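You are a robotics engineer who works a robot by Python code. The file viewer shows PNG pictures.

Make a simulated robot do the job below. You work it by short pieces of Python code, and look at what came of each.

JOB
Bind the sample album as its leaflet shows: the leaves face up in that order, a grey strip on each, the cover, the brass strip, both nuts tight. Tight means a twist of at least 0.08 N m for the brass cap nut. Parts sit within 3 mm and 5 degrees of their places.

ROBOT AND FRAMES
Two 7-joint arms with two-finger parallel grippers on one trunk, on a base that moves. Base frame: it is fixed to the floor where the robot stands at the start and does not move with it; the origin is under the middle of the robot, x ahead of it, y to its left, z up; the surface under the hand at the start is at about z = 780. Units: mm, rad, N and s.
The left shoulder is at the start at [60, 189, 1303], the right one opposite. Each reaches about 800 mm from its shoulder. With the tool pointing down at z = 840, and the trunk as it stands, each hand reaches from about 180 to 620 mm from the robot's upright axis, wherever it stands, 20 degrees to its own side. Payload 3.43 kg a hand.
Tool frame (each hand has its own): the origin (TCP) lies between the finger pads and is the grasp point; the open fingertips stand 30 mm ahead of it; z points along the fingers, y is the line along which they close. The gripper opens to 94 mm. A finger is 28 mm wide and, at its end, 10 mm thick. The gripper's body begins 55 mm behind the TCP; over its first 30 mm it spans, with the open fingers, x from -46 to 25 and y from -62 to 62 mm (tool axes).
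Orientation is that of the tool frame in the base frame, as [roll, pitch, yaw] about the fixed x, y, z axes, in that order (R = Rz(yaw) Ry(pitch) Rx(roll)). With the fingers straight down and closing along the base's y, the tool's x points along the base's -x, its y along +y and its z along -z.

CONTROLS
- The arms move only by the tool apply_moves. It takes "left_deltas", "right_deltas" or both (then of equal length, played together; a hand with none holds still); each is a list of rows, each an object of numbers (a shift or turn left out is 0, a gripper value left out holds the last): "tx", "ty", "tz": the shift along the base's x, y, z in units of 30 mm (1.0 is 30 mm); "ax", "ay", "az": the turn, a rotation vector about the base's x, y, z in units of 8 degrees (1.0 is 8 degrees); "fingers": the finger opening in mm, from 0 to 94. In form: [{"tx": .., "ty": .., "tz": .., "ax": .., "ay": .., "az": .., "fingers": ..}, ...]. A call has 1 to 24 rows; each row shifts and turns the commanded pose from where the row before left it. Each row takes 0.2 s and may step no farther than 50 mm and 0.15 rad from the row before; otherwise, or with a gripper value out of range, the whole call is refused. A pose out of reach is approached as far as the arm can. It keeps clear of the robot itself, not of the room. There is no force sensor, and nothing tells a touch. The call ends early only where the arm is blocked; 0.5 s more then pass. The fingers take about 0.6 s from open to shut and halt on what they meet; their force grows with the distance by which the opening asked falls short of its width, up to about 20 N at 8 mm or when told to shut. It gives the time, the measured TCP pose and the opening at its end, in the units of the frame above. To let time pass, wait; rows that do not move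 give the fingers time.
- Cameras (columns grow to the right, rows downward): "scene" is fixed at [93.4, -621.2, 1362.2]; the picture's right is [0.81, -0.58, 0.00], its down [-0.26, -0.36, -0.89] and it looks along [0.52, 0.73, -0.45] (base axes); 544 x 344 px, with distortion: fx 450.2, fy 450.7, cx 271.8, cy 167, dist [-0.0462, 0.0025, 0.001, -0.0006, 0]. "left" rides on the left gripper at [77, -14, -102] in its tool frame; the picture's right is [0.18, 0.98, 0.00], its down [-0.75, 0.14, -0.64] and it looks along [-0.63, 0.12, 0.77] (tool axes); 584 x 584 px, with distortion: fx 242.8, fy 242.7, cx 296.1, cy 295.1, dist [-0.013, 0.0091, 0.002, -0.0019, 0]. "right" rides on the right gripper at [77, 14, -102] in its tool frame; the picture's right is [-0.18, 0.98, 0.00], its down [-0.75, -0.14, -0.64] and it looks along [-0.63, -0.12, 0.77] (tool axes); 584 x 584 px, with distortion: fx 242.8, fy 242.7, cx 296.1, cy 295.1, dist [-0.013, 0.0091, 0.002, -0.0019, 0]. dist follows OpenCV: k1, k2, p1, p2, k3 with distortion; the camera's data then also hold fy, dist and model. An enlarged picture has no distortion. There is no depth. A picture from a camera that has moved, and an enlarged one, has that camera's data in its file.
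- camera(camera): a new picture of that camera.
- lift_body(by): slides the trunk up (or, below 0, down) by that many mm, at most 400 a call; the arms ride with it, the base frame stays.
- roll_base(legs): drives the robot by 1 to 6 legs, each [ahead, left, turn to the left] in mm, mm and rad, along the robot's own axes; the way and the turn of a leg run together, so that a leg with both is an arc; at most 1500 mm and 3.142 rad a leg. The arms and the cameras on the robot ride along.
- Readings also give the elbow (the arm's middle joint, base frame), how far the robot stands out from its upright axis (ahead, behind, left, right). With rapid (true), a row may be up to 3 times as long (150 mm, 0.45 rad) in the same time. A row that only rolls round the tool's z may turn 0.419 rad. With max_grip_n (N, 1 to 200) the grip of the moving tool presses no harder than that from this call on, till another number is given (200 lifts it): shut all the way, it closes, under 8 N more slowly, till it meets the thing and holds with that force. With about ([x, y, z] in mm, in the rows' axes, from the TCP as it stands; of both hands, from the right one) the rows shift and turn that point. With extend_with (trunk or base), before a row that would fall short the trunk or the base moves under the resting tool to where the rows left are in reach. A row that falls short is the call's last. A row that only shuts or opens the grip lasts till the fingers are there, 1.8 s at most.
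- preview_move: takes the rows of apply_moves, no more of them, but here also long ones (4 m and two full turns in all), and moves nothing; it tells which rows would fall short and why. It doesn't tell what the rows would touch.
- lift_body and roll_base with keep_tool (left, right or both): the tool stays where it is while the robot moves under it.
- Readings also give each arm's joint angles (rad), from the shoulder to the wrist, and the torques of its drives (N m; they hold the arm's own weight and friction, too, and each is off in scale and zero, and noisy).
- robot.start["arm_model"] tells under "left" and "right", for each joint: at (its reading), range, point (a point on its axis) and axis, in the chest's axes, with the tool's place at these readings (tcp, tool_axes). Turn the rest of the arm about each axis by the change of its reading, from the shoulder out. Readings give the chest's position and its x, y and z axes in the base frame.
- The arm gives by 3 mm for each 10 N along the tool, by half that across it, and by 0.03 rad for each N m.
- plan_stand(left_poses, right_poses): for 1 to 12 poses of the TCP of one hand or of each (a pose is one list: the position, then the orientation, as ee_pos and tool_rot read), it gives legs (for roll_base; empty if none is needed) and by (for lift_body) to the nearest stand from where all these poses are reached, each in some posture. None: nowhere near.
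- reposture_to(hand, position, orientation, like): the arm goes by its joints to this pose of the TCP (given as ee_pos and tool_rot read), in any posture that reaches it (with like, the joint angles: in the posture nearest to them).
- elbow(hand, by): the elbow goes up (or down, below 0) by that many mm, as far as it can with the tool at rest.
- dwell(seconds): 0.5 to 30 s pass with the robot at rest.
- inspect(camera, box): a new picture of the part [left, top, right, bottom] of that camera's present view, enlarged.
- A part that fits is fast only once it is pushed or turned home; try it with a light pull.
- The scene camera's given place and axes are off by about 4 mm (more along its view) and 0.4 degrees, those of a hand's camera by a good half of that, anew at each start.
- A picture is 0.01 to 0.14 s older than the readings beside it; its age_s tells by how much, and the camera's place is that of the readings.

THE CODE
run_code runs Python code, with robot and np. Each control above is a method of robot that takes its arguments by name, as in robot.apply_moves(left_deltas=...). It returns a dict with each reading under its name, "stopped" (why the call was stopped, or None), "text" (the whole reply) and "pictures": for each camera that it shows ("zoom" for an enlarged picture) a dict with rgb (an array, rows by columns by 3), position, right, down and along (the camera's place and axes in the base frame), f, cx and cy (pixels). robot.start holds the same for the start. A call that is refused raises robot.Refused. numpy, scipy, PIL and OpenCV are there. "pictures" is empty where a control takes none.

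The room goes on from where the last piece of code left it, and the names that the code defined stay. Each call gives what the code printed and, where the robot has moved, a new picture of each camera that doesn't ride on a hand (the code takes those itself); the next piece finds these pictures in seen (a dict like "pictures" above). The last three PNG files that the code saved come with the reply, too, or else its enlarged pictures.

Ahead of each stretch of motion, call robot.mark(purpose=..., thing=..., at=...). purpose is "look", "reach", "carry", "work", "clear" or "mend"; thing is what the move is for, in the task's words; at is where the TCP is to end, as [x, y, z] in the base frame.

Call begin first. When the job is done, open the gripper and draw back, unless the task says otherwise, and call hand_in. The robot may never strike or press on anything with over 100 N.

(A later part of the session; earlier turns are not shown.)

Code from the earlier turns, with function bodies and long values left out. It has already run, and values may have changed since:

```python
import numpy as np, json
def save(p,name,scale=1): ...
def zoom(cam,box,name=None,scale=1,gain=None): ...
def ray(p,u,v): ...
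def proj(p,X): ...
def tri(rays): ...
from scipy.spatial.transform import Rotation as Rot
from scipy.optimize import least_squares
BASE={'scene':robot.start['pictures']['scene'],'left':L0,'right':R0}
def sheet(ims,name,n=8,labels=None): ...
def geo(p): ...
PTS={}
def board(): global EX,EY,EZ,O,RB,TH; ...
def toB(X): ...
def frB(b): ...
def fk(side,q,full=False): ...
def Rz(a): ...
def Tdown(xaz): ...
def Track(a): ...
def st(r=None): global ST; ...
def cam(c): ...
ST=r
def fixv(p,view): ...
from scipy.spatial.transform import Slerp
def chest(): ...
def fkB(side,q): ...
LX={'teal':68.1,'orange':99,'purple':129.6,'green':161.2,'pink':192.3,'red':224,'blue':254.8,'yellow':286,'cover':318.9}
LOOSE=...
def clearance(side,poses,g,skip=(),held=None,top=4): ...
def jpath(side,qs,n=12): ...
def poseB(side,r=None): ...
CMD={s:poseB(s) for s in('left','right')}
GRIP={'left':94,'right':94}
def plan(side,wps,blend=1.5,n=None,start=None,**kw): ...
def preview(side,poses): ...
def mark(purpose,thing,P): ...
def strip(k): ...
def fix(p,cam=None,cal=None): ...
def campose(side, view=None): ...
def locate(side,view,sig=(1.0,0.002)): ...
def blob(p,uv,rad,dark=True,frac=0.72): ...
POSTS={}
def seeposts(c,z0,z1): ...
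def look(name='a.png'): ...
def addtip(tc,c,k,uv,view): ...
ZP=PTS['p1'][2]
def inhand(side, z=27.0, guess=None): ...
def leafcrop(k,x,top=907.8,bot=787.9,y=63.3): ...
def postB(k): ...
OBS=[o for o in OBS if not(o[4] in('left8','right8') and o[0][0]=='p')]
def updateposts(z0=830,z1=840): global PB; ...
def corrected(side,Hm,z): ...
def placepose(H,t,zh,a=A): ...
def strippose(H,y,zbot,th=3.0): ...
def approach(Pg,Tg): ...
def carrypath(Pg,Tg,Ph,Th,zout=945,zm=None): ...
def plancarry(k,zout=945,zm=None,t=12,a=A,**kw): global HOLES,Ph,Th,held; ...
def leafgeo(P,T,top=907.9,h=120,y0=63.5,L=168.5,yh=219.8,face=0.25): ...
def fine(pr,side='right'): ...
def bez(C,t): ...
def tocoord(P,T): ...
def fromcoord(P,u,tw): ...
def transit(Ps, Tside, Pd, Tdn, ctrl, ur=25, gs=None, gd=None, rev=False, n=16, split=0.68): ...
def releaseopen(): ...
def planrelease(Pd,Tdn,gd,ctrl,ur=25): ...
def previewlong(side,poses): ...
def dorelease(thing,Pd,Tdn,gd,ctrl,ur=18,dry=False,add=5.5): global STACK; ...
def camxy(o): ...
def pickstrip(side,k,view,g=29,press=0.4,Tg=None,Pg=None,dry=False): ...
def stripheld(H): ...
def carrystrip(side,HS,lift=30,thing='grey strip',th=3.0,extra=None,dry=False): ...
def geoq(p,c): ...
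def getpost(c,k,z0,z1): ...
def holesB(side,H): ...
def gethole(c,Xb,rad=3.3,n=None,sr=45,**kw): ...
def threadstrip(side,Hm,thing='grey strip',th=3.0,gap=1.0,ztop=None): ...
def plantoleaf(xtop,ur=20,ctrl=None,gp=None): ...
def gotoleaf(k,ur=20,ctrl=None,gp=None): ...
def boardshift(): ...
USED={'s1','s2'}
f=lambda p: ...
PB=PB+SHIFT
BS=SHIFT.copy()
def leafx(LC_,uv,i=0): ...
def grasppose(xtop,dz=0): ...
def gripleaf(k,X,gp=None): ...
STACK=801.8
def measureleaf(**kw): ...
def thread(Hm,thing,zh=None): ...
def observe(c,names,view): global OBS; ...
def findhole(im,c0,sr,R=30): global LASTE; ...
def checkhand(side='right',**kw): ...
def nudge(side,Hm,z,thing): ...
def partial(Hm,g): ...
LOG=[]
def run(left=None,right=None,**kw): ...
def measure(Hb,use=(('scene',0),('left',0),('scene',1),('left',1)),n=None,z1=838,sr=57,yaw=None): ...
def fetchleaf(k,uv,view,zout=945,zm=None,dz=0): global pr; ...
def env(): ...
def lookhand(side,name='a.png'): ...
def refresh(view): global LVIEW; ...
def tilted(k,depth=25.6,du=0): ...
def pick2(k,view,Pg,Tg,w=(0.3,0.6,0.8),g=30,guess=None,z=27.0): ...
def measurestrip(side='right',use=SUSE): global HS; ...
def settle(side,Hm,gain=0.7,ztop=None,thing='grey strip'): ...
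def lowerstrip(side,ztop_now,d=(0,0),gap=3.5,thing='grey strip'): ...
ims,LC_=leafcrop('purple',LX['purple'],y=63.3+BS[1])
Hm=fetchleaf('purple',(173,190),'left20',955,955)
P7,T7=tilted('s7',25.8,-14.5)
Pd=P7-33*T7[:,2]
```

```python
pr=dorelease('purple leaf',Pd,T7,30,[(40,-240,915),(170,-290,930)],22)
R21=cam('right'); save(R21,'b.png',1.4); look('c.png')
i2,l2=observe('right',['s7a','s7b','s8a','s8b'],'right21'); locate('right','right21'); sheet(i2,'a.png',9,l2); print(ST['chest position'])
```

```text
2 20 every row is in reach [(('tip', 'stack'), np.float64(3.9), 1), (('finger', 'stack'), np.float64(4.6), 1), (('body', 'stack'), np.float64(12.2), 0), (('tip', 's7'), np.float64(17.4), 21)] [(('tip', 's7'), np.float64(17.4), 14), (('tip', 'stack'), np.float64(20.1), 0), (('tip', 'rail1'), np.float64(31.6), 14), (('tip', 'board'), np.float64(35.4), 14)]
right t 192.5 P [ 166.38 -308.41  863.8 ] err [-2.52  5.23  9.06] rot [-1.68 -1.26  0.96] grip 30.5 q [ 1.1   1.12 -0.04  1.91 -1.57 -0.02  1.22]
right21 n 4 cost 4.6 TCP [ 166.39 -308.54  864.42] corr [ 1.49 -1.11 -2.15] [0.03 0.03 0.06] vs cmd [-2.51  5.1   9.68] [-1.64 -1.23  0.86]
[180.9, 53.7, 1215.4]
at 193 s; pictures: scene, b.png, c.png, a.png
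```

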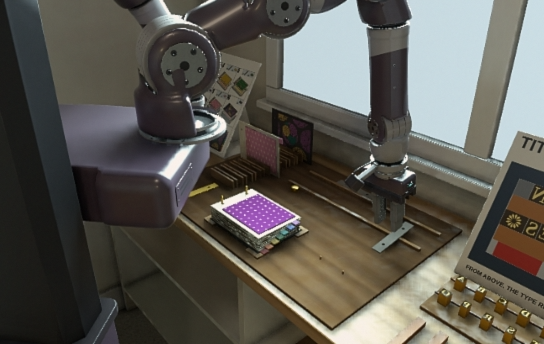

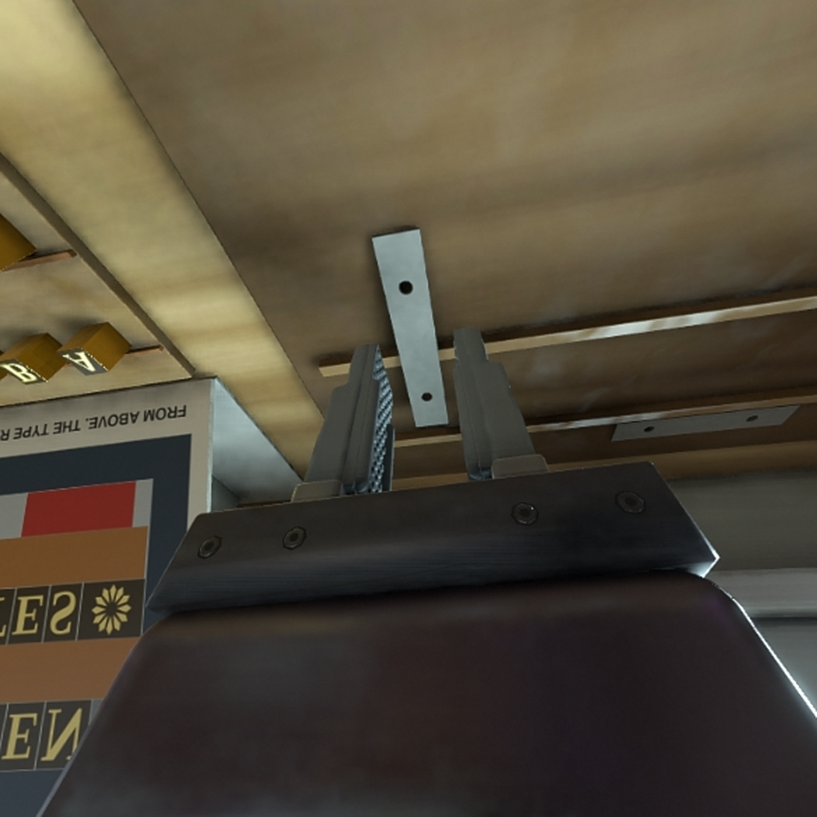

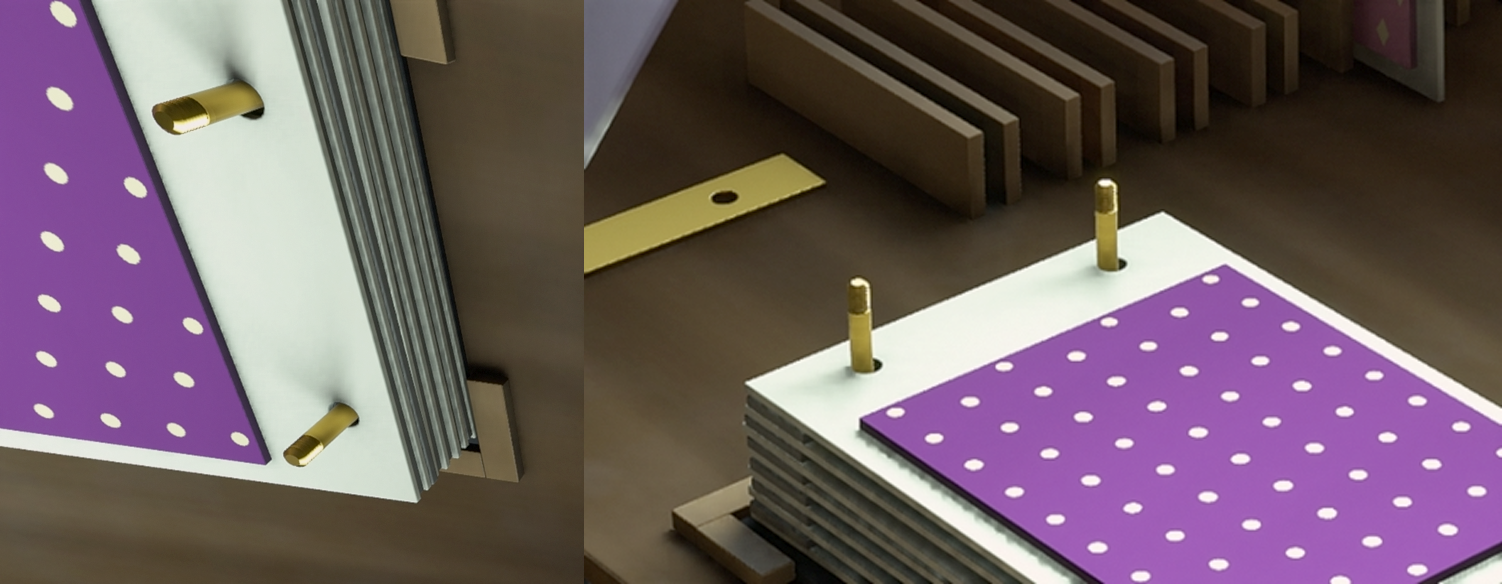

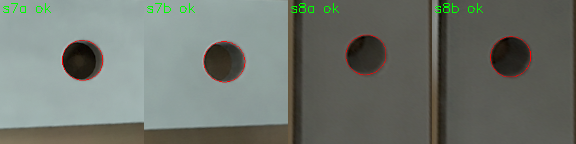

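```python
print(ST['text'])
Pv_,Tv_=campose('right','right21')
for p in pr[-4:]: print(p[0],Pv_-p[0],np.degrees(Rot.from_matrix(Tv_@p[1].T).as_rotvec()))
zoom('scene',[370,195,440,240],'a.png',1.4,0.8)
```

```text
time_s: 192.5
left_ee_pos: [528.2, 299.7, 906.0]
left_tool_rot: [3.138, -0.001, -3.044]
left_gripper_width: 29.8
left_joint angles: [-0.67, 0.848, 0.496, 1.244, -0.003, 0.552, -0.065]
left_joint torques: [-0.71, -14.69, -8.11, -3.04, 0.04, -0.03, -0.01]
left_elbow: [355.8, 273.2, 1322.3]
right_ee_pos: [752.3, -127.5, 863.8]
right_tool_rot: [-3.112, 0.148, -3.042]
right_gripper_width: 30.5
right_joint angles: [1.096, 1.119, -0.042, 1.913, -1.571, -0.024, 1.215]
right_joint torques: [-0.5, -18.26, -6.06, -2.1, 0.32, 0.01, -0.03]
right_elbow: [645.2, -106.8, 1331.4]
right hand out of reach, approached as far as the arm can: row 20 (row 20: the arm can't take that pose from this posture; short by 11.0 mm and 0.035 rad)
right joints allow a turn about the tool's z of: [1.571, -5.236]
trunk travel left (down, up): [-782.0, 208.0]
robot x, y, heading: [179.3, 52.4, 0.836]
stands out: [472.0, 263.0, 279.0, 594.0]
chest position: [180.9, 53.7, 1215.4]
chest axes: [[0.6719, 0.7406, -0.0013], [-0.7406, 0.6719, 0.0021], [0.0024, -0.0005, 1.0]]
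[ 125.35 -276.92  903.56] [ 41.04 -31.62 -39.14] [ 3.32 11.15 -5.01]
[ 150.78 -293.82  890.53] [ 15.61 -14.72 -26.11] [ 3.1   5.29 -2.45]
[ 166.39 -308.98  865.85] [ 0.    0.44 -1.43] [-0.14  0.32  0.  ]
[ 168.9  -313.64  854.74] [-2.51  5.1   9.68] [-1.64 -1.23  0.86]
at 193 s; pictures: a.png
```

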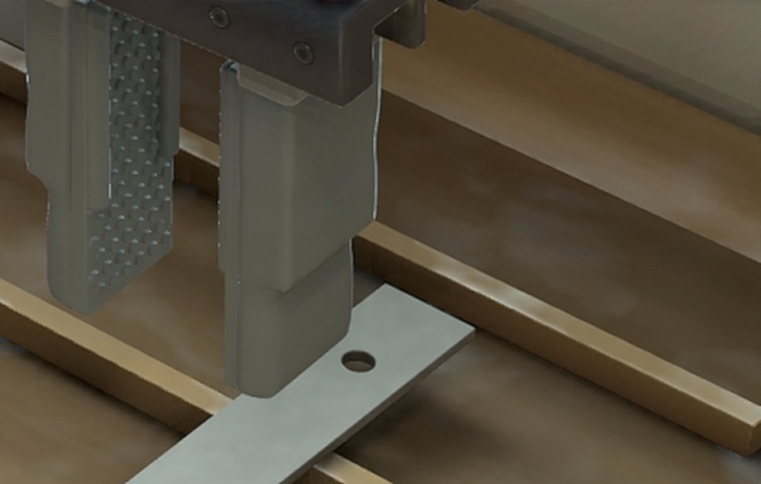

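```python
_run2=run
def run(left=None,right=None,**kw):
    r=_run2(left=left,right=right,**kw)
    for ln in r['text'].split('\n'):
        if 'reach' in ln or 'block' in ln or 'short' in ln: print('!!',ln)
    return r
CMD['right']=(pr[-2][0],pr[-2][1])
q0=np.array(ST['right_joint angles']); Pd2=P7-42*T7[:,2]
def ikfix(side,P,T,q0,j3):
    c,C=chest(); Pc=C.T@(np.array(P)-c); Tc=C.T@T
    def f(q):
        Pp,Tt=fk(side,q); return np.r_[Pp-Pc,300*Rot.from_matrix(Tt@Tc.T).as_rotvec(),50*(q[2]-j3)]
    s=least_squares(f,np.array(q0,float)); return s.x,np.linalg.norm(s.fun)
for j3 in(0.2,0.4,0.6):
    q1,e=ikfix('right',Pd2,T7,[1.1,1,j3,1.6,0.1,0.2,-0.4],j3); jp=jpath('right',[q0,q1],9); print(q1,round(e,2),np.array([p[0] for p in jp]).min(0),np.array([p[0] for p in jp]).max(0))
```

```text
[ 1.11  1.    0.2   1.73  0.46  0.1  -0.81] 0.0 [ 164.43 -323.35  863.51] [ 167.75 -310.99  864.55]
[ 1.11  0.9   0.4   1.6   0.35  0.12 -0.7 ] 0.0 [ 165.22 -325.96  863.66] [ 168.99 -310.99  864.97]
[ 1.11  0.8   0.6   1.46  0.26  0.16 -0.61] 0.0 [ 165.6  -329.75  863.66] [ 170.97 -310.99  865.69]
at 193 s; pictures: none, as the robot has not moved
```

```python
def reposture(side,P,T,like):
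    r=robot.reposture_to(hand=side,position=[float(x) for x in frB(P)],orientation=[float(x) for x in Rot.from_matrix(RB@T).as_euler('xyz')],like=[float(x) for x in like])
    st(r); CMD[side]=(np.array(P,float),T); Pm,Tm=poseB(side); print(r['time_s'],r['stopped'],Pm-P,np.degrees(Rot.from_matrix(Tm@T.T).as_rotvec()),np.array(r[side+'_joint angles']),r['chest position']); return r
mark('mend','grey strip',Pd2)
r=reposture('right',Pd2,T7,[1.11,0.97,0.25,1.7,0.42,0.105,-0.77])
cam('right'); i2,l2=observe('right',['s7a','s7b','s8a','s8b'],'right22'); locate('right','right22'); sheet(i2,'a.png',9,l2)
```

```text
195.0 None [ 0.08  0.46 -0.87] [-0.2   0.28 -0.16] [ 1.11  1.21 -0.19  1.95  0.61  0.07 -0.96] [181.3, 53.8, 1217.9]
right22 n 4 cost 1.3 TCP [ 168.2  -312.82  863.45] corr [-0.38  0.38 -0.03] [ 0.   -0.05 -0.06] vs cmd [ 0.43  0.81 -0.21] [-0.16  0.13 -0.17]
at 195 s; pictures: scene, a.png
```

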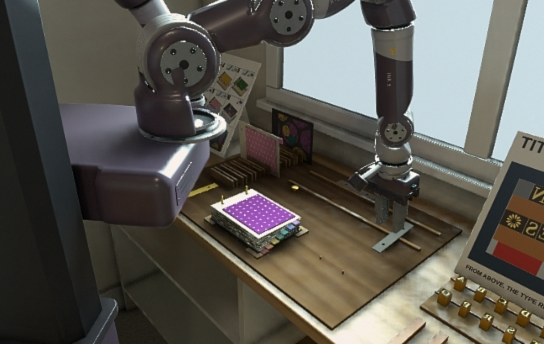

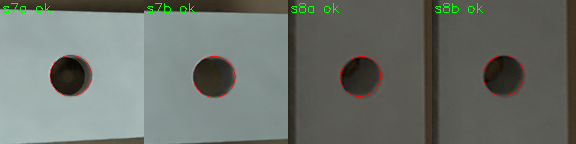

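```python
HS=pick2('s7','right22',P7,T7,w=(0.6,0.6,0.6),guess=(20.5,-49.5),z=25.6)
pr=carrystrip('right',HS,dry=True)
```

```text
every row is in reach
right t 197.4 P [ 172.65 -314.41  823.9 ] err [-0.39 -0.71  1.9 ] rot [0.21 0.1  0.3 ] grip 21.1 q [ 1.11  1.27 -0.06  1.78  0.92  0.06 -1.28]
in hand [ 20.01   0.07  25.6  -49.03  -0.21  25.6 ] spacing 69.04 z by spacing 27.10
14 every row is in reach [(('held', 'post1'), np.float64(4.2), 24), (('held', 'post2'), np.float64(4.2), 24), (('tip', 'post1'), np.float64(8.9), 24), (('held', 'stack'), np.float64(10.7), 9), (('held', 'rail1'), np.float64(17.0), 0), (('tip', 'rail1'), np.float64(17.3), 0)]
at 197 s; pictures: scene, a.png
```

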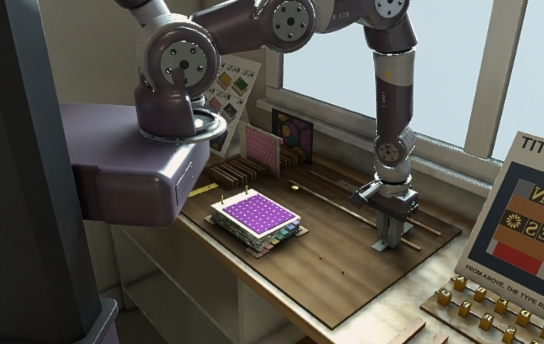

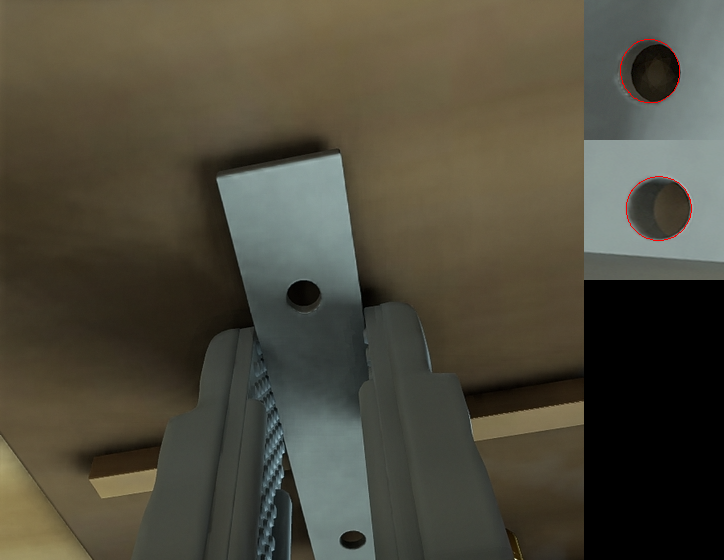

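```python
def carrystrip(side,HS,lift=30,thing='grey strip',th=3.0,early=None,dry=False):
    P,T=CMD[side]; Ps,Ts=strippose(HS,0,ZP+5,th)
    d=Ps-P; dist=np.linalg.norm(d[:2]); f=max(0.5,1-55/dist)
    Pm=P+f*d; Pm[2]=Ps[2]+12
    wp=[(P+[0,0,lift],T,None,.4)]+(early or [])+[(Pm,Ts),(Ps+[0,0,5],Ts,None,.7),(Ps,Ts,None,.2)]
    pr=plan(side,wp,blend=1.5); txt=preview(side,pr); cl=clearance(side,fine(pr,side)[3:],21,held=stripheld(HS),top=6); print(len(pr),txt,cl)
    if dry or 'every row' not in txt: return pr
    mark('carry',thing,Ps); run(**{side:pr}); return pr
pr=carrystrip('right',HS,lift=25,early=[((170,-295,872),Tdown(180),None,.7)]); Hm=measurestrip()
```

```text
14 every row is in reach [(('held', 'post1'), np.float64(4.2), 24), (('held', 'post2'), np.float64(4.2), 24), (('tip', 'post1'), np.float64(8.9), 24), (('held', 'rail1'), np.float64(18.4), 0), (('tip', 'rail1'), np.float64(18.7), 0), (('held', 'board'), np.float64(19.6), 0)]
right t 200.7 P [-14.69  -3.68 881.8 ] err [ 0.98 -1.33 -1.  ] rot [ 0.21 -0.11  0.23] grip 20.7 q [ 0.04  0.92  0.08  2.33 -0.   -0.2   0.69]
in hand [ 18.64  -0.33  27.1  -50.71  -0.16  27.1 ] spacing 69.35 z by spacing 28.04
scene post 0 0.16 2.45
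scene post 1 0.04 2.55
by hand camera [  3.05  -1.3  855.12   3.04  -0.66 855.17]
left post 0 -0.26 2.35
left post 1 -0.3 2.4
off [ 0.82 -0.28  0.82  0.14] z [858.16 857.51] planned [855.12 855.17] res [-0.52 -0.5  -0.04 -0.04  0.49  0.53 -0.77 -0.82]
at 201 s; pictures: scene, a.png
```

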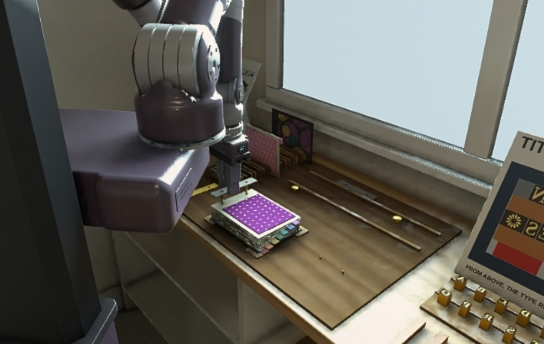

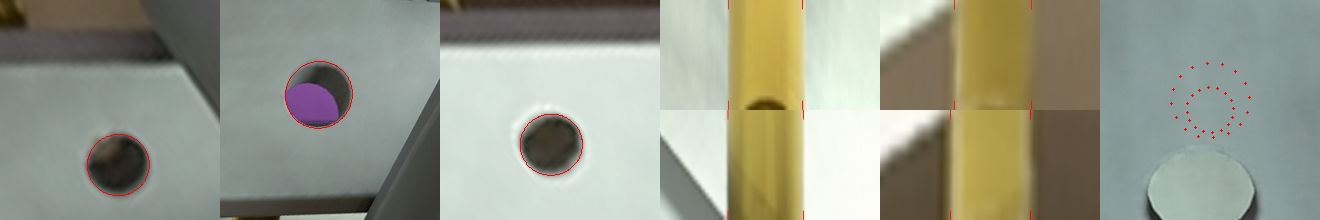

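```python
lookhand('right','b.png'); look('c.png')
Hb=Hm.copy()
for k in(0,1):
    rr=[]
    for c in('scene','left'):
        (o,d),im,_=gethole(c,Hb[k]); po,nn=POSTS[c,k]; rr.append((o-po*nn,d))
    X,e=tri(rr); print(k,toB(X)-PB[k],e,LASTE[1])
```

```text
0 [  0.8   -0.15 858.36] [0.03349654933552462, 0.033496549335595295] (63.556541442871094, 65.82994079589844)
1 [  1.01   0.11 857.29] [0.19273371849638135, 0.1927337184963463] (51.39201736450195, 65.96288299560547)
at 201 s; pictures: b.png, c.png
```

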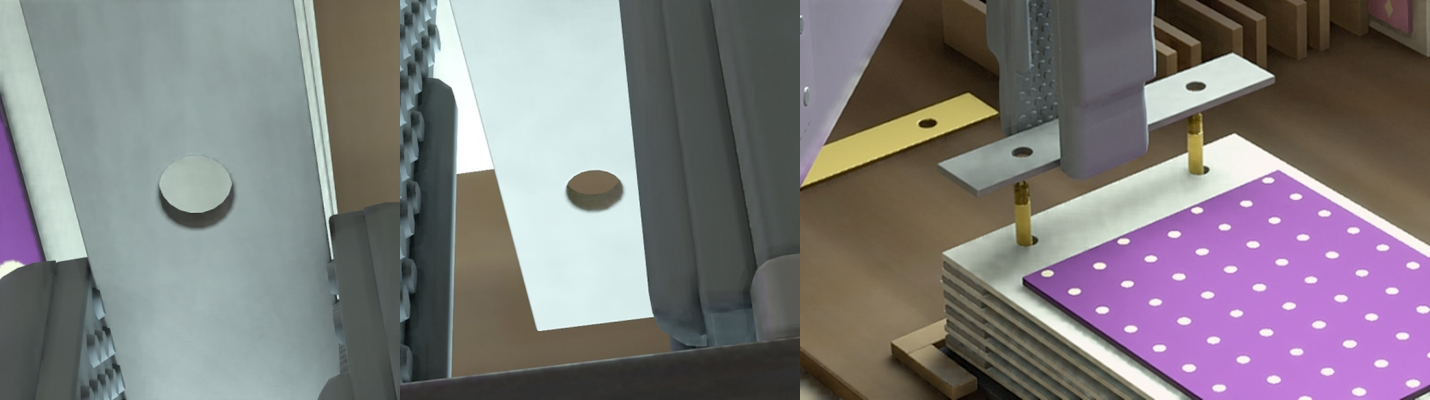

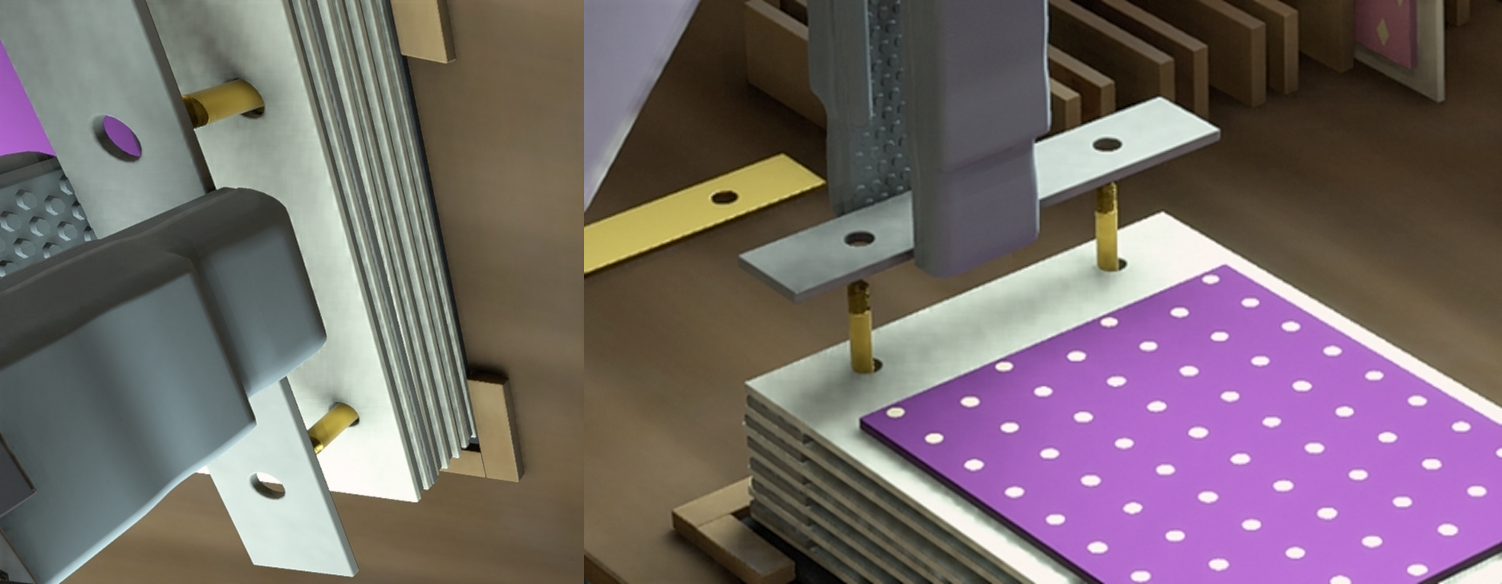

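```python
HS[:,2]=24.7; print(STACK)
r=lowerstrip('right',858.0,(-0.55,0.0),gap=3.0)
```

```text
829.3
right t 201.8 P [-17.12  -2.86 868.1 ] err [-0.91 -0.5   5.7 ] rot [ 0.21 -0.34  0.11] grip 20.7 q [ 0.04  0.97  0.1   2.3   0.01 -0.23  0.69]
at 202 s; pictures: scene, a.png
```

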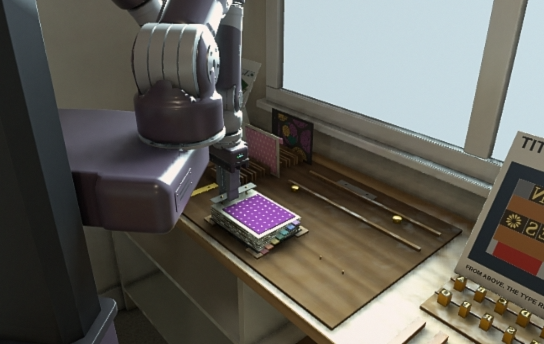

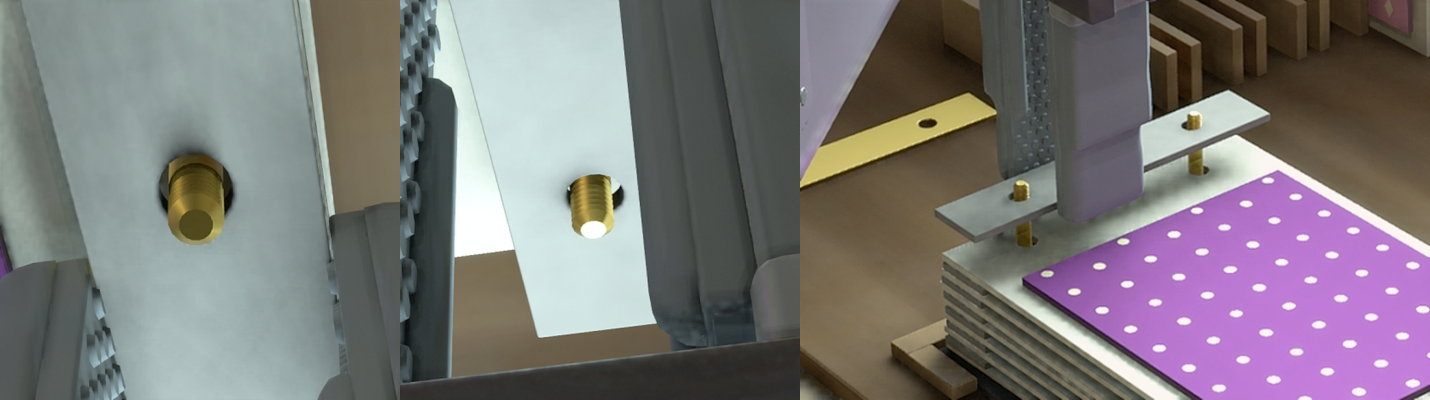

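```python
print(ST['text']); cam('right'); print(campose('right')[0],CMD['right'][0],fkB('right',ST['right_joint angles'])[0]); print(LOG[-2]); print(LOG[-1]); lookhand('right')
```

```text
time_s: 201.8
left_ee_pos: [527.6, 299.9, 905.8]
left_tool_rot: [3.138, 0.001, -3.046]
left_gripper_width: 29.8
left_joint angles: [-0.672, 0.829, 0.492, 1.255, -0.007, 0.564, -0.059]
left_joint torques: [-0.24, -14.65, -8.5, -3.68, 0.16, 0.02, -0.1]
left_elbow: [352.1, 273.2, 1322.4]
right_ee_pos: [541.5, 159.9, 868.1]
right_tool_rot: [3.138, 0.006, -3.039]
right_gripper_width: 20.7
right_joint angles: [0.035, 0.969, 0.096, 2.299, 0.007, -0.229, 0.689]
right_joint torques: [-0.91, -7.8, -2.08, -0.84, 0.2, 0.27, 0.06]
right_elbow: [554.5, 176.8, 1346.2]
right joints allow a turn about the tool's z of: [2.269, -3.665]
trunk travel left (down, up): [-783.0, 207.0]
robot x, y, heading: [179.3, 52.4, 0.836]
stands out: [471.0, 263.0, 280.0, 257.0]
chest position: [178.7, 55.5, 1208.6]
chest axes: [[0.6719, 0.7406, -0.0007], [-0.7406, 0.6719, 0.0006], [0.0009, 0.0001, 1.0]]
[-16.96  -4.26 868.78] [-16.22  -2.36 862.4 ] [-18.19  -3.4  869.26]
(200.7, array([-16.54,  -3.17, 871.51]), array([-14.69,  -3.68, 881.8 ]), array([ 0.04,  0.92,  0.08,  2.33, -0.  , -0.2 ,  0.69]))
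(201.8, array([-17.09,  -3.17, 851.11]), array([-17.12,  -2.86, 868.1 ]), array([ 0.04,  0.97,  0.1 ,  2.3 ,  0.01, -0.23,  0.69]))
at 202 s; pictures: a.png
```

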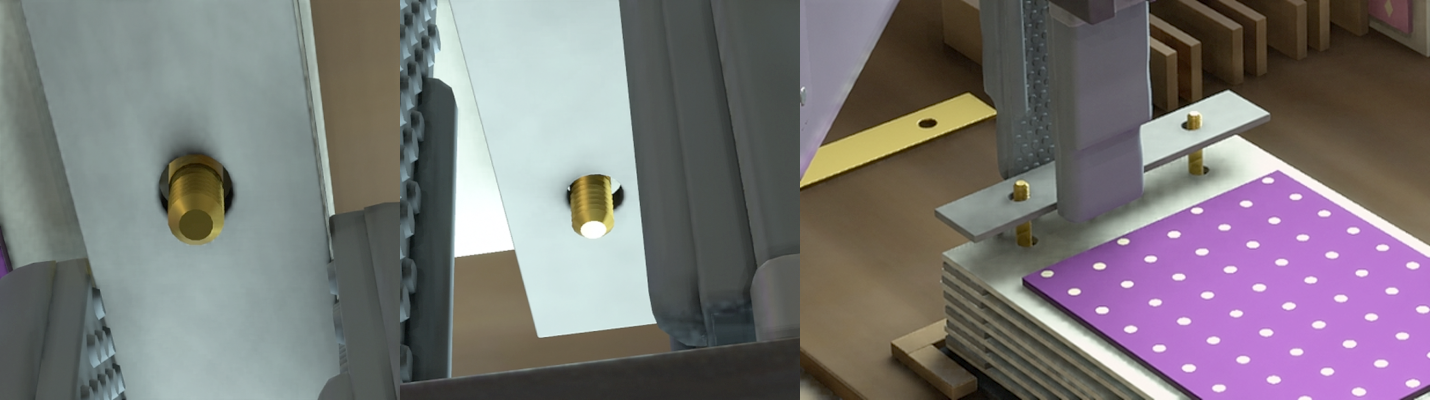

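```python
P,T=CMD['right']; mark('mend','grey strip',P+[0.6,0,7])
r=run(right=plan('right',[(P+[0,0,5],T,None,.1),(P+[0.6,0,7],T,None,.05)],blend=0.6)); print(r['right_joint torques'])
lookhand('right','b.png'); look('c.png')
```

```text
right t 202.7 P [-15.97  -1.26 869.7 ] err [-0.35  1.1   0.3 ] rot [ 0.03 -0.11  0.06] grip 20.7 q [ 0.04  0.96  0.1   2.3   0.   -0.23  0.7 ]
[-0.48, -13.91, -3.86, 0.4, 0.29, 0.03, 0.02]
at 203 s; pictures: scene, b.png, c.png
```

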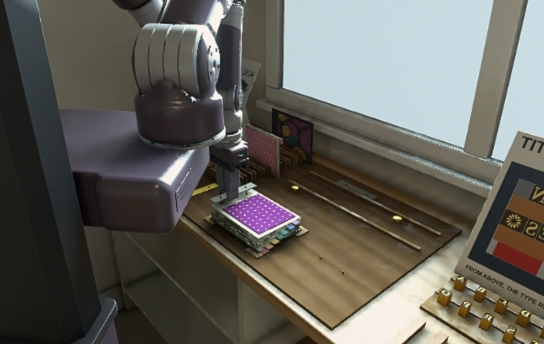

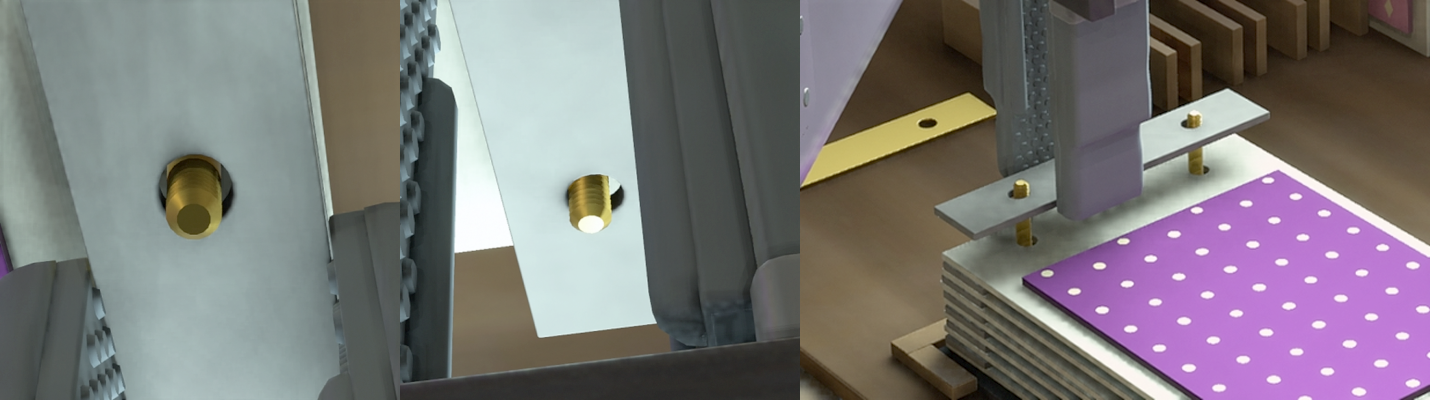

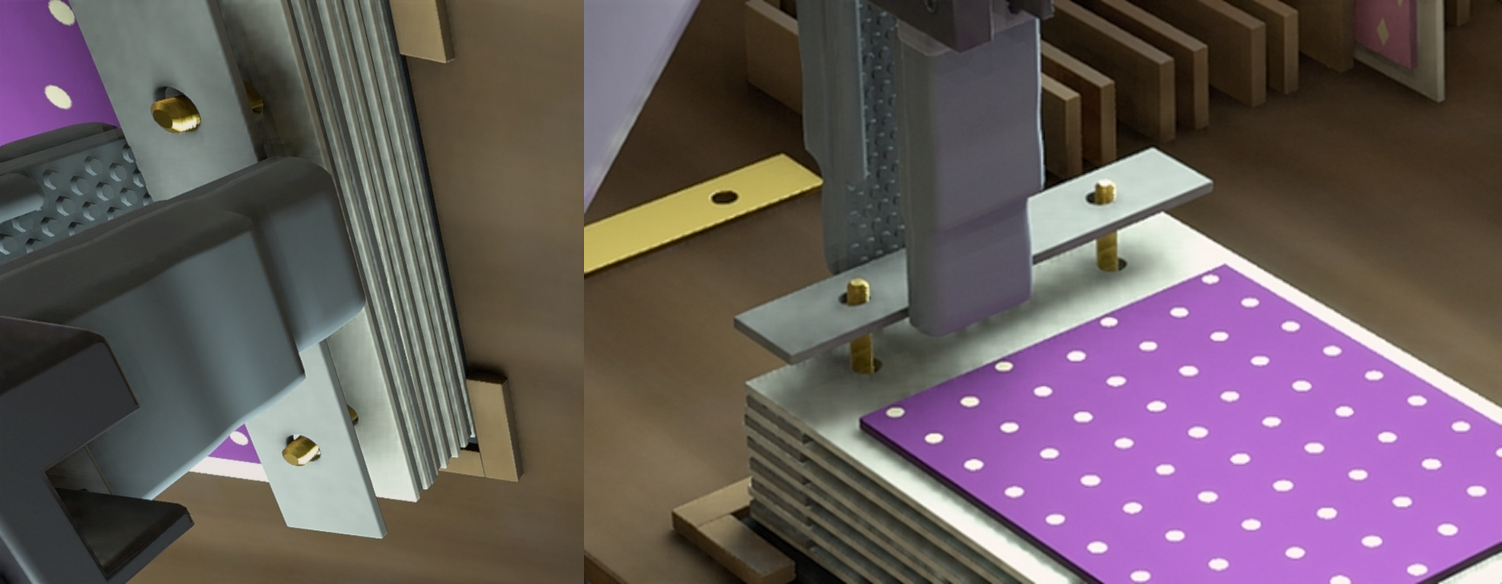

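```python
P,T=CMD['right']; T2_=Rz(-0.3)@T; Pe=P+[0.7,-0.35,-5.5]; mark('carry','grey strip',Pe)
r=run(right=plan('right',[(P+[0.7,-0.35,-0.2],T2_,None,.03),(Pe,T2_,None,.06)],blend=0.6)); print(r['right_joint torques'])
lookhand('right','b.png')
```

```text
right t 203.9 P [-16.4   -2.62 865.4 ] err [-1.48  0.09  1.5 ] rot [ 0.09 -0.06 -0.05] grip 20.7 q [ 0.04  0.98  0.1   2.29 -0.   -0.23  0.71]
[-0.59, -14.2, -3.69, 0.03, 0.28, -0.09, 0.03]
at 204 s; pictures: scene, b.png
```

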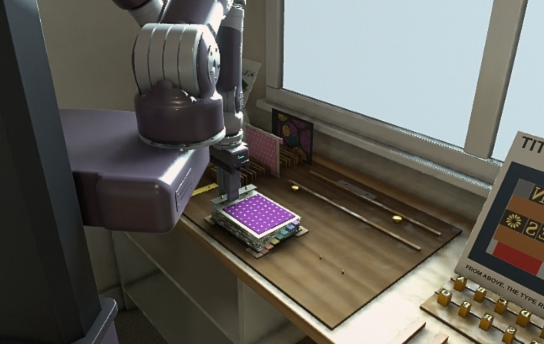

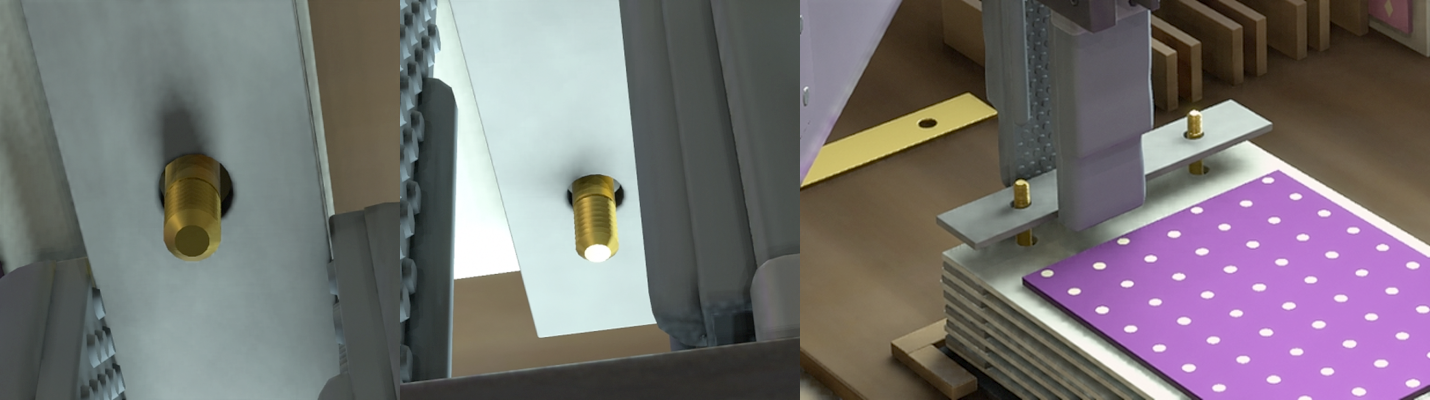

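```python
gotoleaf('pink')
ims,LC_=leafcrop('pink',LX['pink'],y=63.3+BS[1]); sheet(ims,'b.png'); look()
```

```text
19 every row is in reach [(('tip', 'post1'), np.float64(12.1), 0), (('tip', 'stack'), np.float64(12.5), 0), (('finger', 'post1'), np.float64(26.1), 0), (('tip', 'post2'), np.float64(30.8), 2), (('body', 'lefthand'), np.float64(38.6), 0), (('finger', 'post2'), np.float64(40.5), 0)]
right t 208.7 P [190.38 -52.63 938.5 ] err [ 0.3  -1.05  2.33] rot [0.16 0.09 0.33] grip 16.3 q [ 0.91  1.31 -0.08  1.69 -1.82 -1.24  0.21]
at 209 s; pictures: scene, b.png, a.png
```

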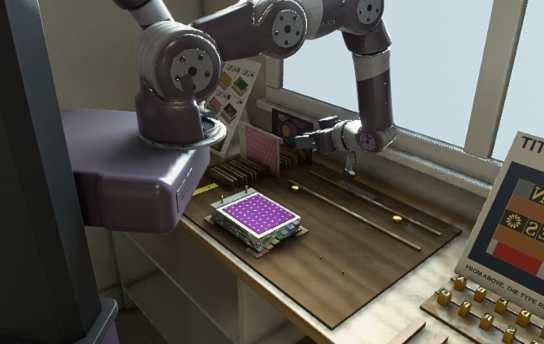

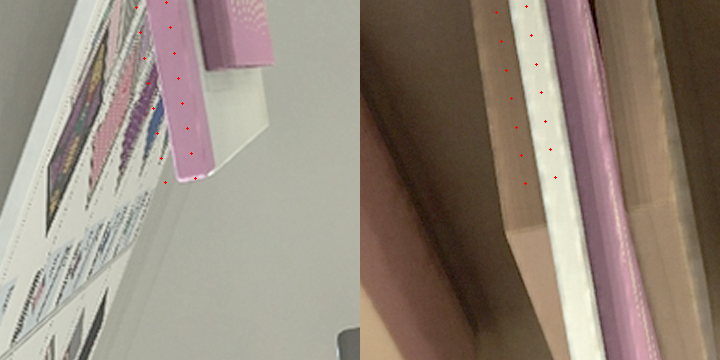

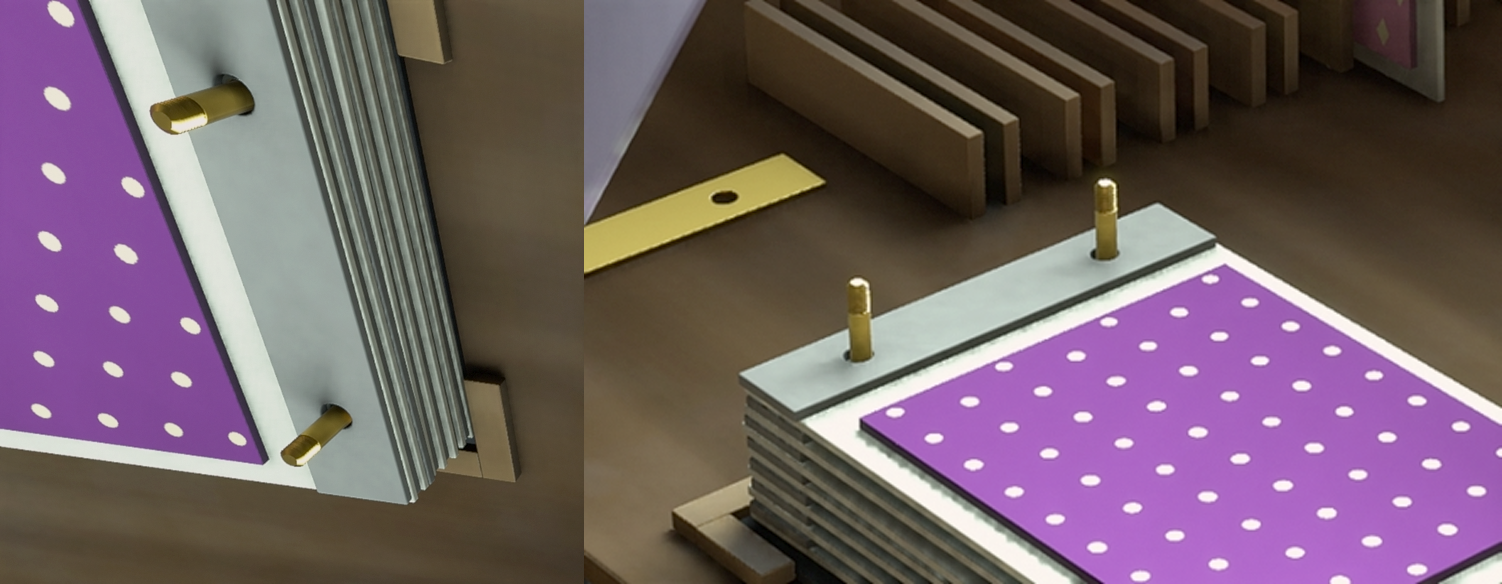

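```python
Hm=fetchleaf('pink',(196,179),'left23',948,955)
```

```text
left23 n 3 cost 1.1 TCP [-16.67 138.58 905.09] corr [0.24 0.38 0.45] [ 0.   -0.04  0.15] vs cmd [ 0.33 -1.42  0.09] [0.18 0.02 0.21]
scene 0 0.46 2.3; left 0 0.06 2.4; scene 1 0.1 2.55; left 1 0.06 2.4; 
posts [-35.08  -2.05  34.79  -2.16] spacing 70.02
corner [190.97  61.4  907.92]
8 every row is in reach [(('cam', 'rail1'), np.float64(24.6), 7), (('cam', 'nut1'), np.float64(27.1), 7), (('cam', 'board'), np.float64(32.3), 7), (('tip', 'board'), np.float64(67.5), 7), (('body', 'cover'), np.float64(75.9), 7), (('finger', 'board'), np.float64(76.8), 7)]
right t 211.2 P [190.42  87.16 880.1 ] err [ 0.25 -0.34  0.08] rot [-0.18  0.03 -0.  ] grip 9.2 q [ 0.57  1.47 -0.05  1.52 -1.48 -1.16  0.19]
21 [  30.92 -130.22  884.19] every row is in reach
[(('held', 'post1'), np.float64(5.3), 19), (('held', 'post2'), np.float64(5.3), 19), (('body', 'stack'), np.float64(21.3), 19), (('held', 'board'), np.float64(22.2), 0), (('held', 'stack'), np.float64(22.4), 19), (('held', 'rail1'), np.float64(24.7), 1), (('held', 'nut1'), np.float64(25.1), 2)]
[(('held', 'post1'), np.float64(21.0), 31), (('held', 'rail1'), np.float64(21.9), 1), (('held', 'board'), np.float64(22.2), 0), (('held', 'nut1'), np.float64(23.9), 3), (('held', 'post2'), np.float64(25.1), 26)]
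right t 215.7 P [  31.53 -127.45  884.2 ] err [0.61 2.77 0.01] rot [-0.08 -0.21  0.25] grip 9.2 q [ 1.15  1.48  0.04  1.62 -2.37 -1.37  1.64]
left post 0 2.6 2.75
left post 1 2.98 2.3
off [-0.69  0.91 -0.69  1.16] z [856.18 856.72] planned [856.7 856.7] res [ 1.04 -2.12  0.39  3.34  0.   -1.88  0.48  1.68  0.64  0.  ]
at 216 s; pictures: scene, b.png, a.png
```

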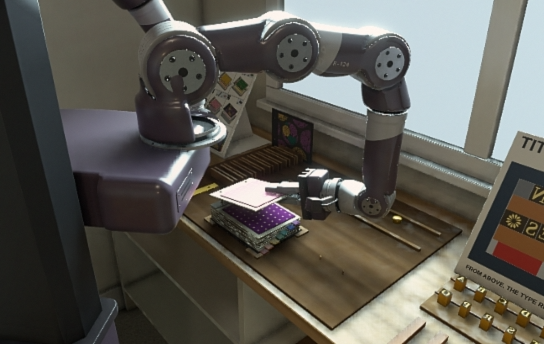

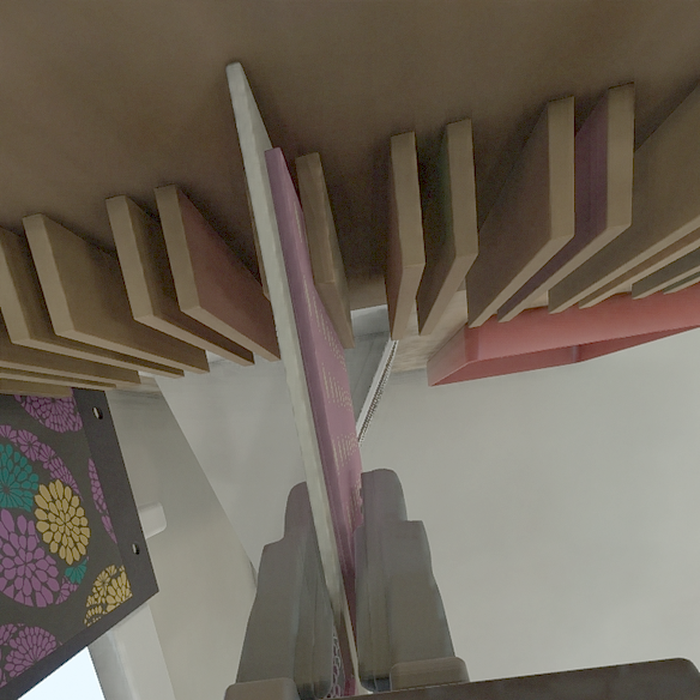

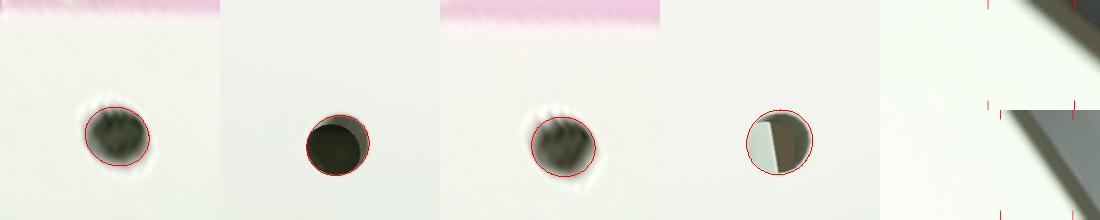

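```python
def leftbylandmarks(view):
    cam('left'); observe('left',['s8a','s8b'],view)
    for k in('br1','br2'):
        if 'br' in USED: continue
        (o,d),im,(p,uvf)=gethole('left',toB(PTS[k]),sr=27); q=fix(p); cc,e=blob(p,proj(q,PTS[k]),3.5*p['f']/((PTS[k]-q['position'])@q['along']),frac=0.45)
        if e is not None: OBS.append([k,'left',geo(p),cc,view])
    locate('left',view); qv=fixv(BASE['left'],view); q=fix(BASE['left'],'left')
    for k in(0,1):
        X=frB(PB[k]+[0,0,850]); o,d=ray(q,*proj(qv,X)); v=X-o; v[2]=0; v/=np.linalg.norm(v); n=np.array([-v[1],v[0],0]); Y=o+d*((X-o)@v)/(d@v)
        POSTS['left',k]=((Y-X)@n,n); print('left post',k,round((Y-X)@n,2))
    return [np.zeros((140,280,3),np.uint8)]*2
_seeposts=seeposts
def seeposts(c,z0,z1):
    return leftbylandmarks(LMVIEW) if (c=='left' and LMVIEW) else _seeposts(c,z0,z1)
LMVIEW='left24'; Hm=measureleaf(); look('b.png')
```

```text
left24 n 4 cost 22.4 TCP [-16.55 138.62 905.12] corr [0.18 0.27 0.22] [-0.04 -0.    0.07] vs cmd [ 0.45 -1.38  0.12] [ 0.16 -0.02  0.29]
left post 0 -0.37
left post 1 -0.36
off [1.28 3.6  1.28 3.79] z [855.61 855.92] planned [856.7 856.7] res [-0.12  0.16  0.17  0.13  0.19 -0.16 -0.16 -0.11  0.38  0.  ]
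at 216 s; pictures: a.png, b.png
```

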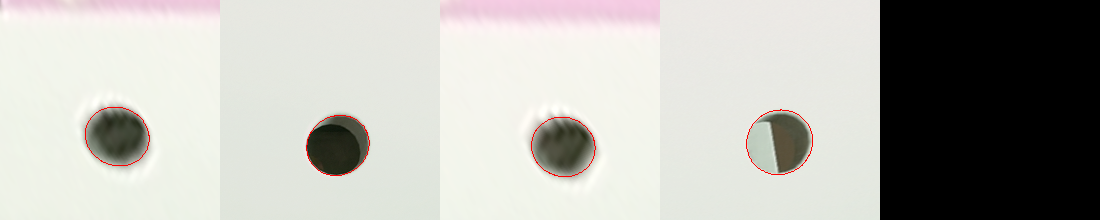

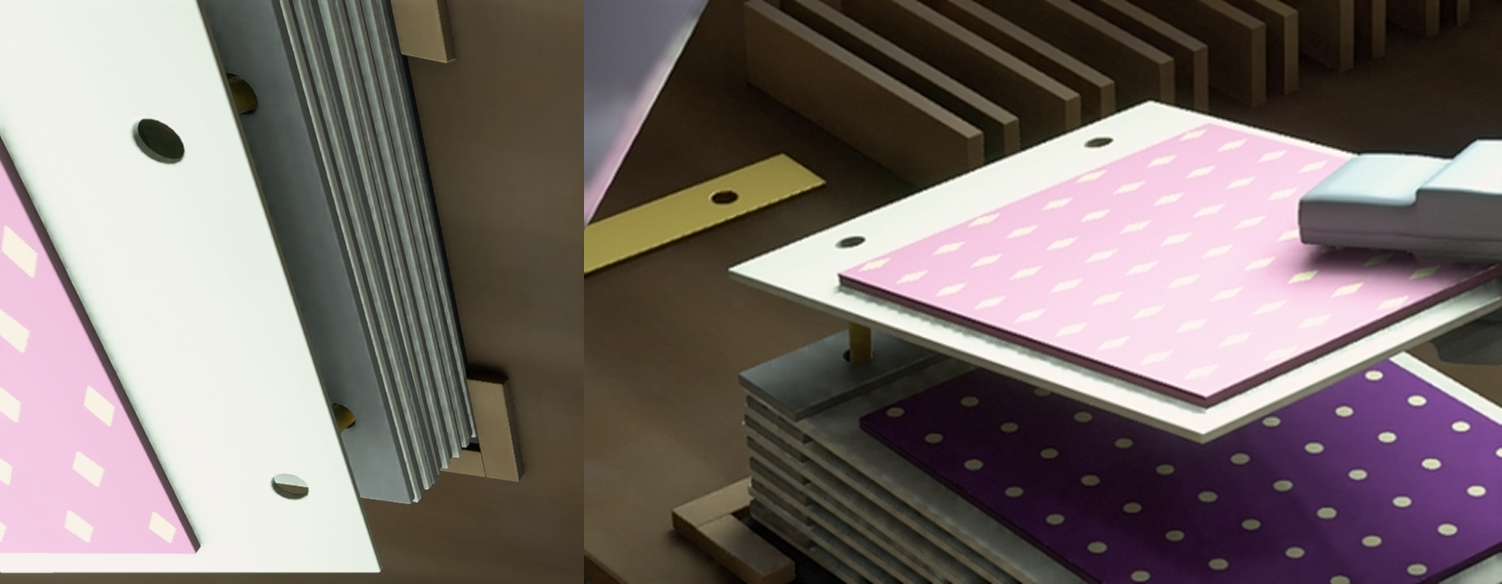

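```python
r=settle('right',Hm,0.85,ZP+5.6,'pink leaf'); LMVIEW='left25'; Hm=measureleaf()
```

```text
right t 216.4 P [  31.14 -132.84  881.7 ] err [ 1.6   0.59 -0.02] rot [-0.03 -0.32  0.38] grip 9.2 q [ 1.16  1.49  0.04  1.61 -2.39 -1.37  1.65]
left25 n 3 cost 1.1 TCP [-16.46 138.52 905.02] corr [0.19 0.37 0.5 ] [ 0.01 -0.04  0.15] vs cmd [ 0.54 -1.48  0.02] [0.18 0.03 0.21]
left post 0 -0.33
left post 1 -0.27
off [ 0.86 -1.69  0.86 -1.6 ] z [852.75 853.16] planned [854.23 854.23] res [ 0.14  0.09 -0.08  0.32 -0.11 -0.36  0.14  0.02  0.5   0.  ]
at 216 s; pictures: scene, a.png
```

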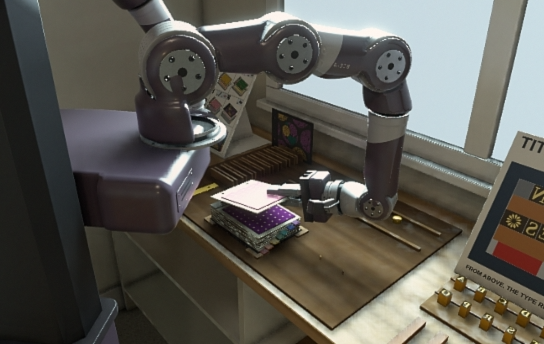

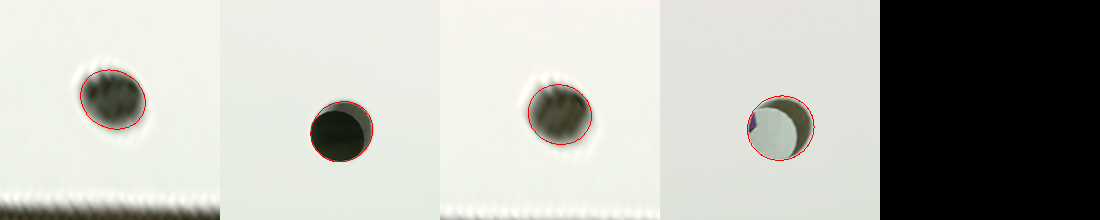

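```python
def tiny(side,d,thing):
    P,T=CMD[side]; d=np.array(d,float); mark('carry',thing,P+d); return run(**{side:[(P+d*0.6,T,GRIP[side]),(P+d,T,GRIP[side])]})
r=tiny('right',(-0.5,0.7,-0.7),'pink leaf'); LMVIEW='left26'; Hm=measureleaf()
```

```text
right t 217.0 P [  30.83 -130.7   881.8 ] err [1.79 2.03 0.78] rot [-0.12 -0.41  0.33] grip 9.2 q [ 1.16  1.49  0.04  1.61 -2.38 -1.37  1.64]
left26 n 4 cost 47.2 TCP [-16.59 138.62 905.08] corr [0.15 0.29 0.29] [-0.03 -0.    0.07] vs cmd [ 0.41 -1.38  0.08] [ 0.16 -0.01  0.29]
left post 0 -0.42
left post 1 -0.4
off [ 1.17 -0.24  1.17 -0.03] z [851.82 852.25] planned [853.53 853.53] res [-0.27  0.12  0.46  0.3   0.46 -0.22 -0.39 -0.15  0.51  0.  ]
at 217 s; pictures: scene, a.png
```

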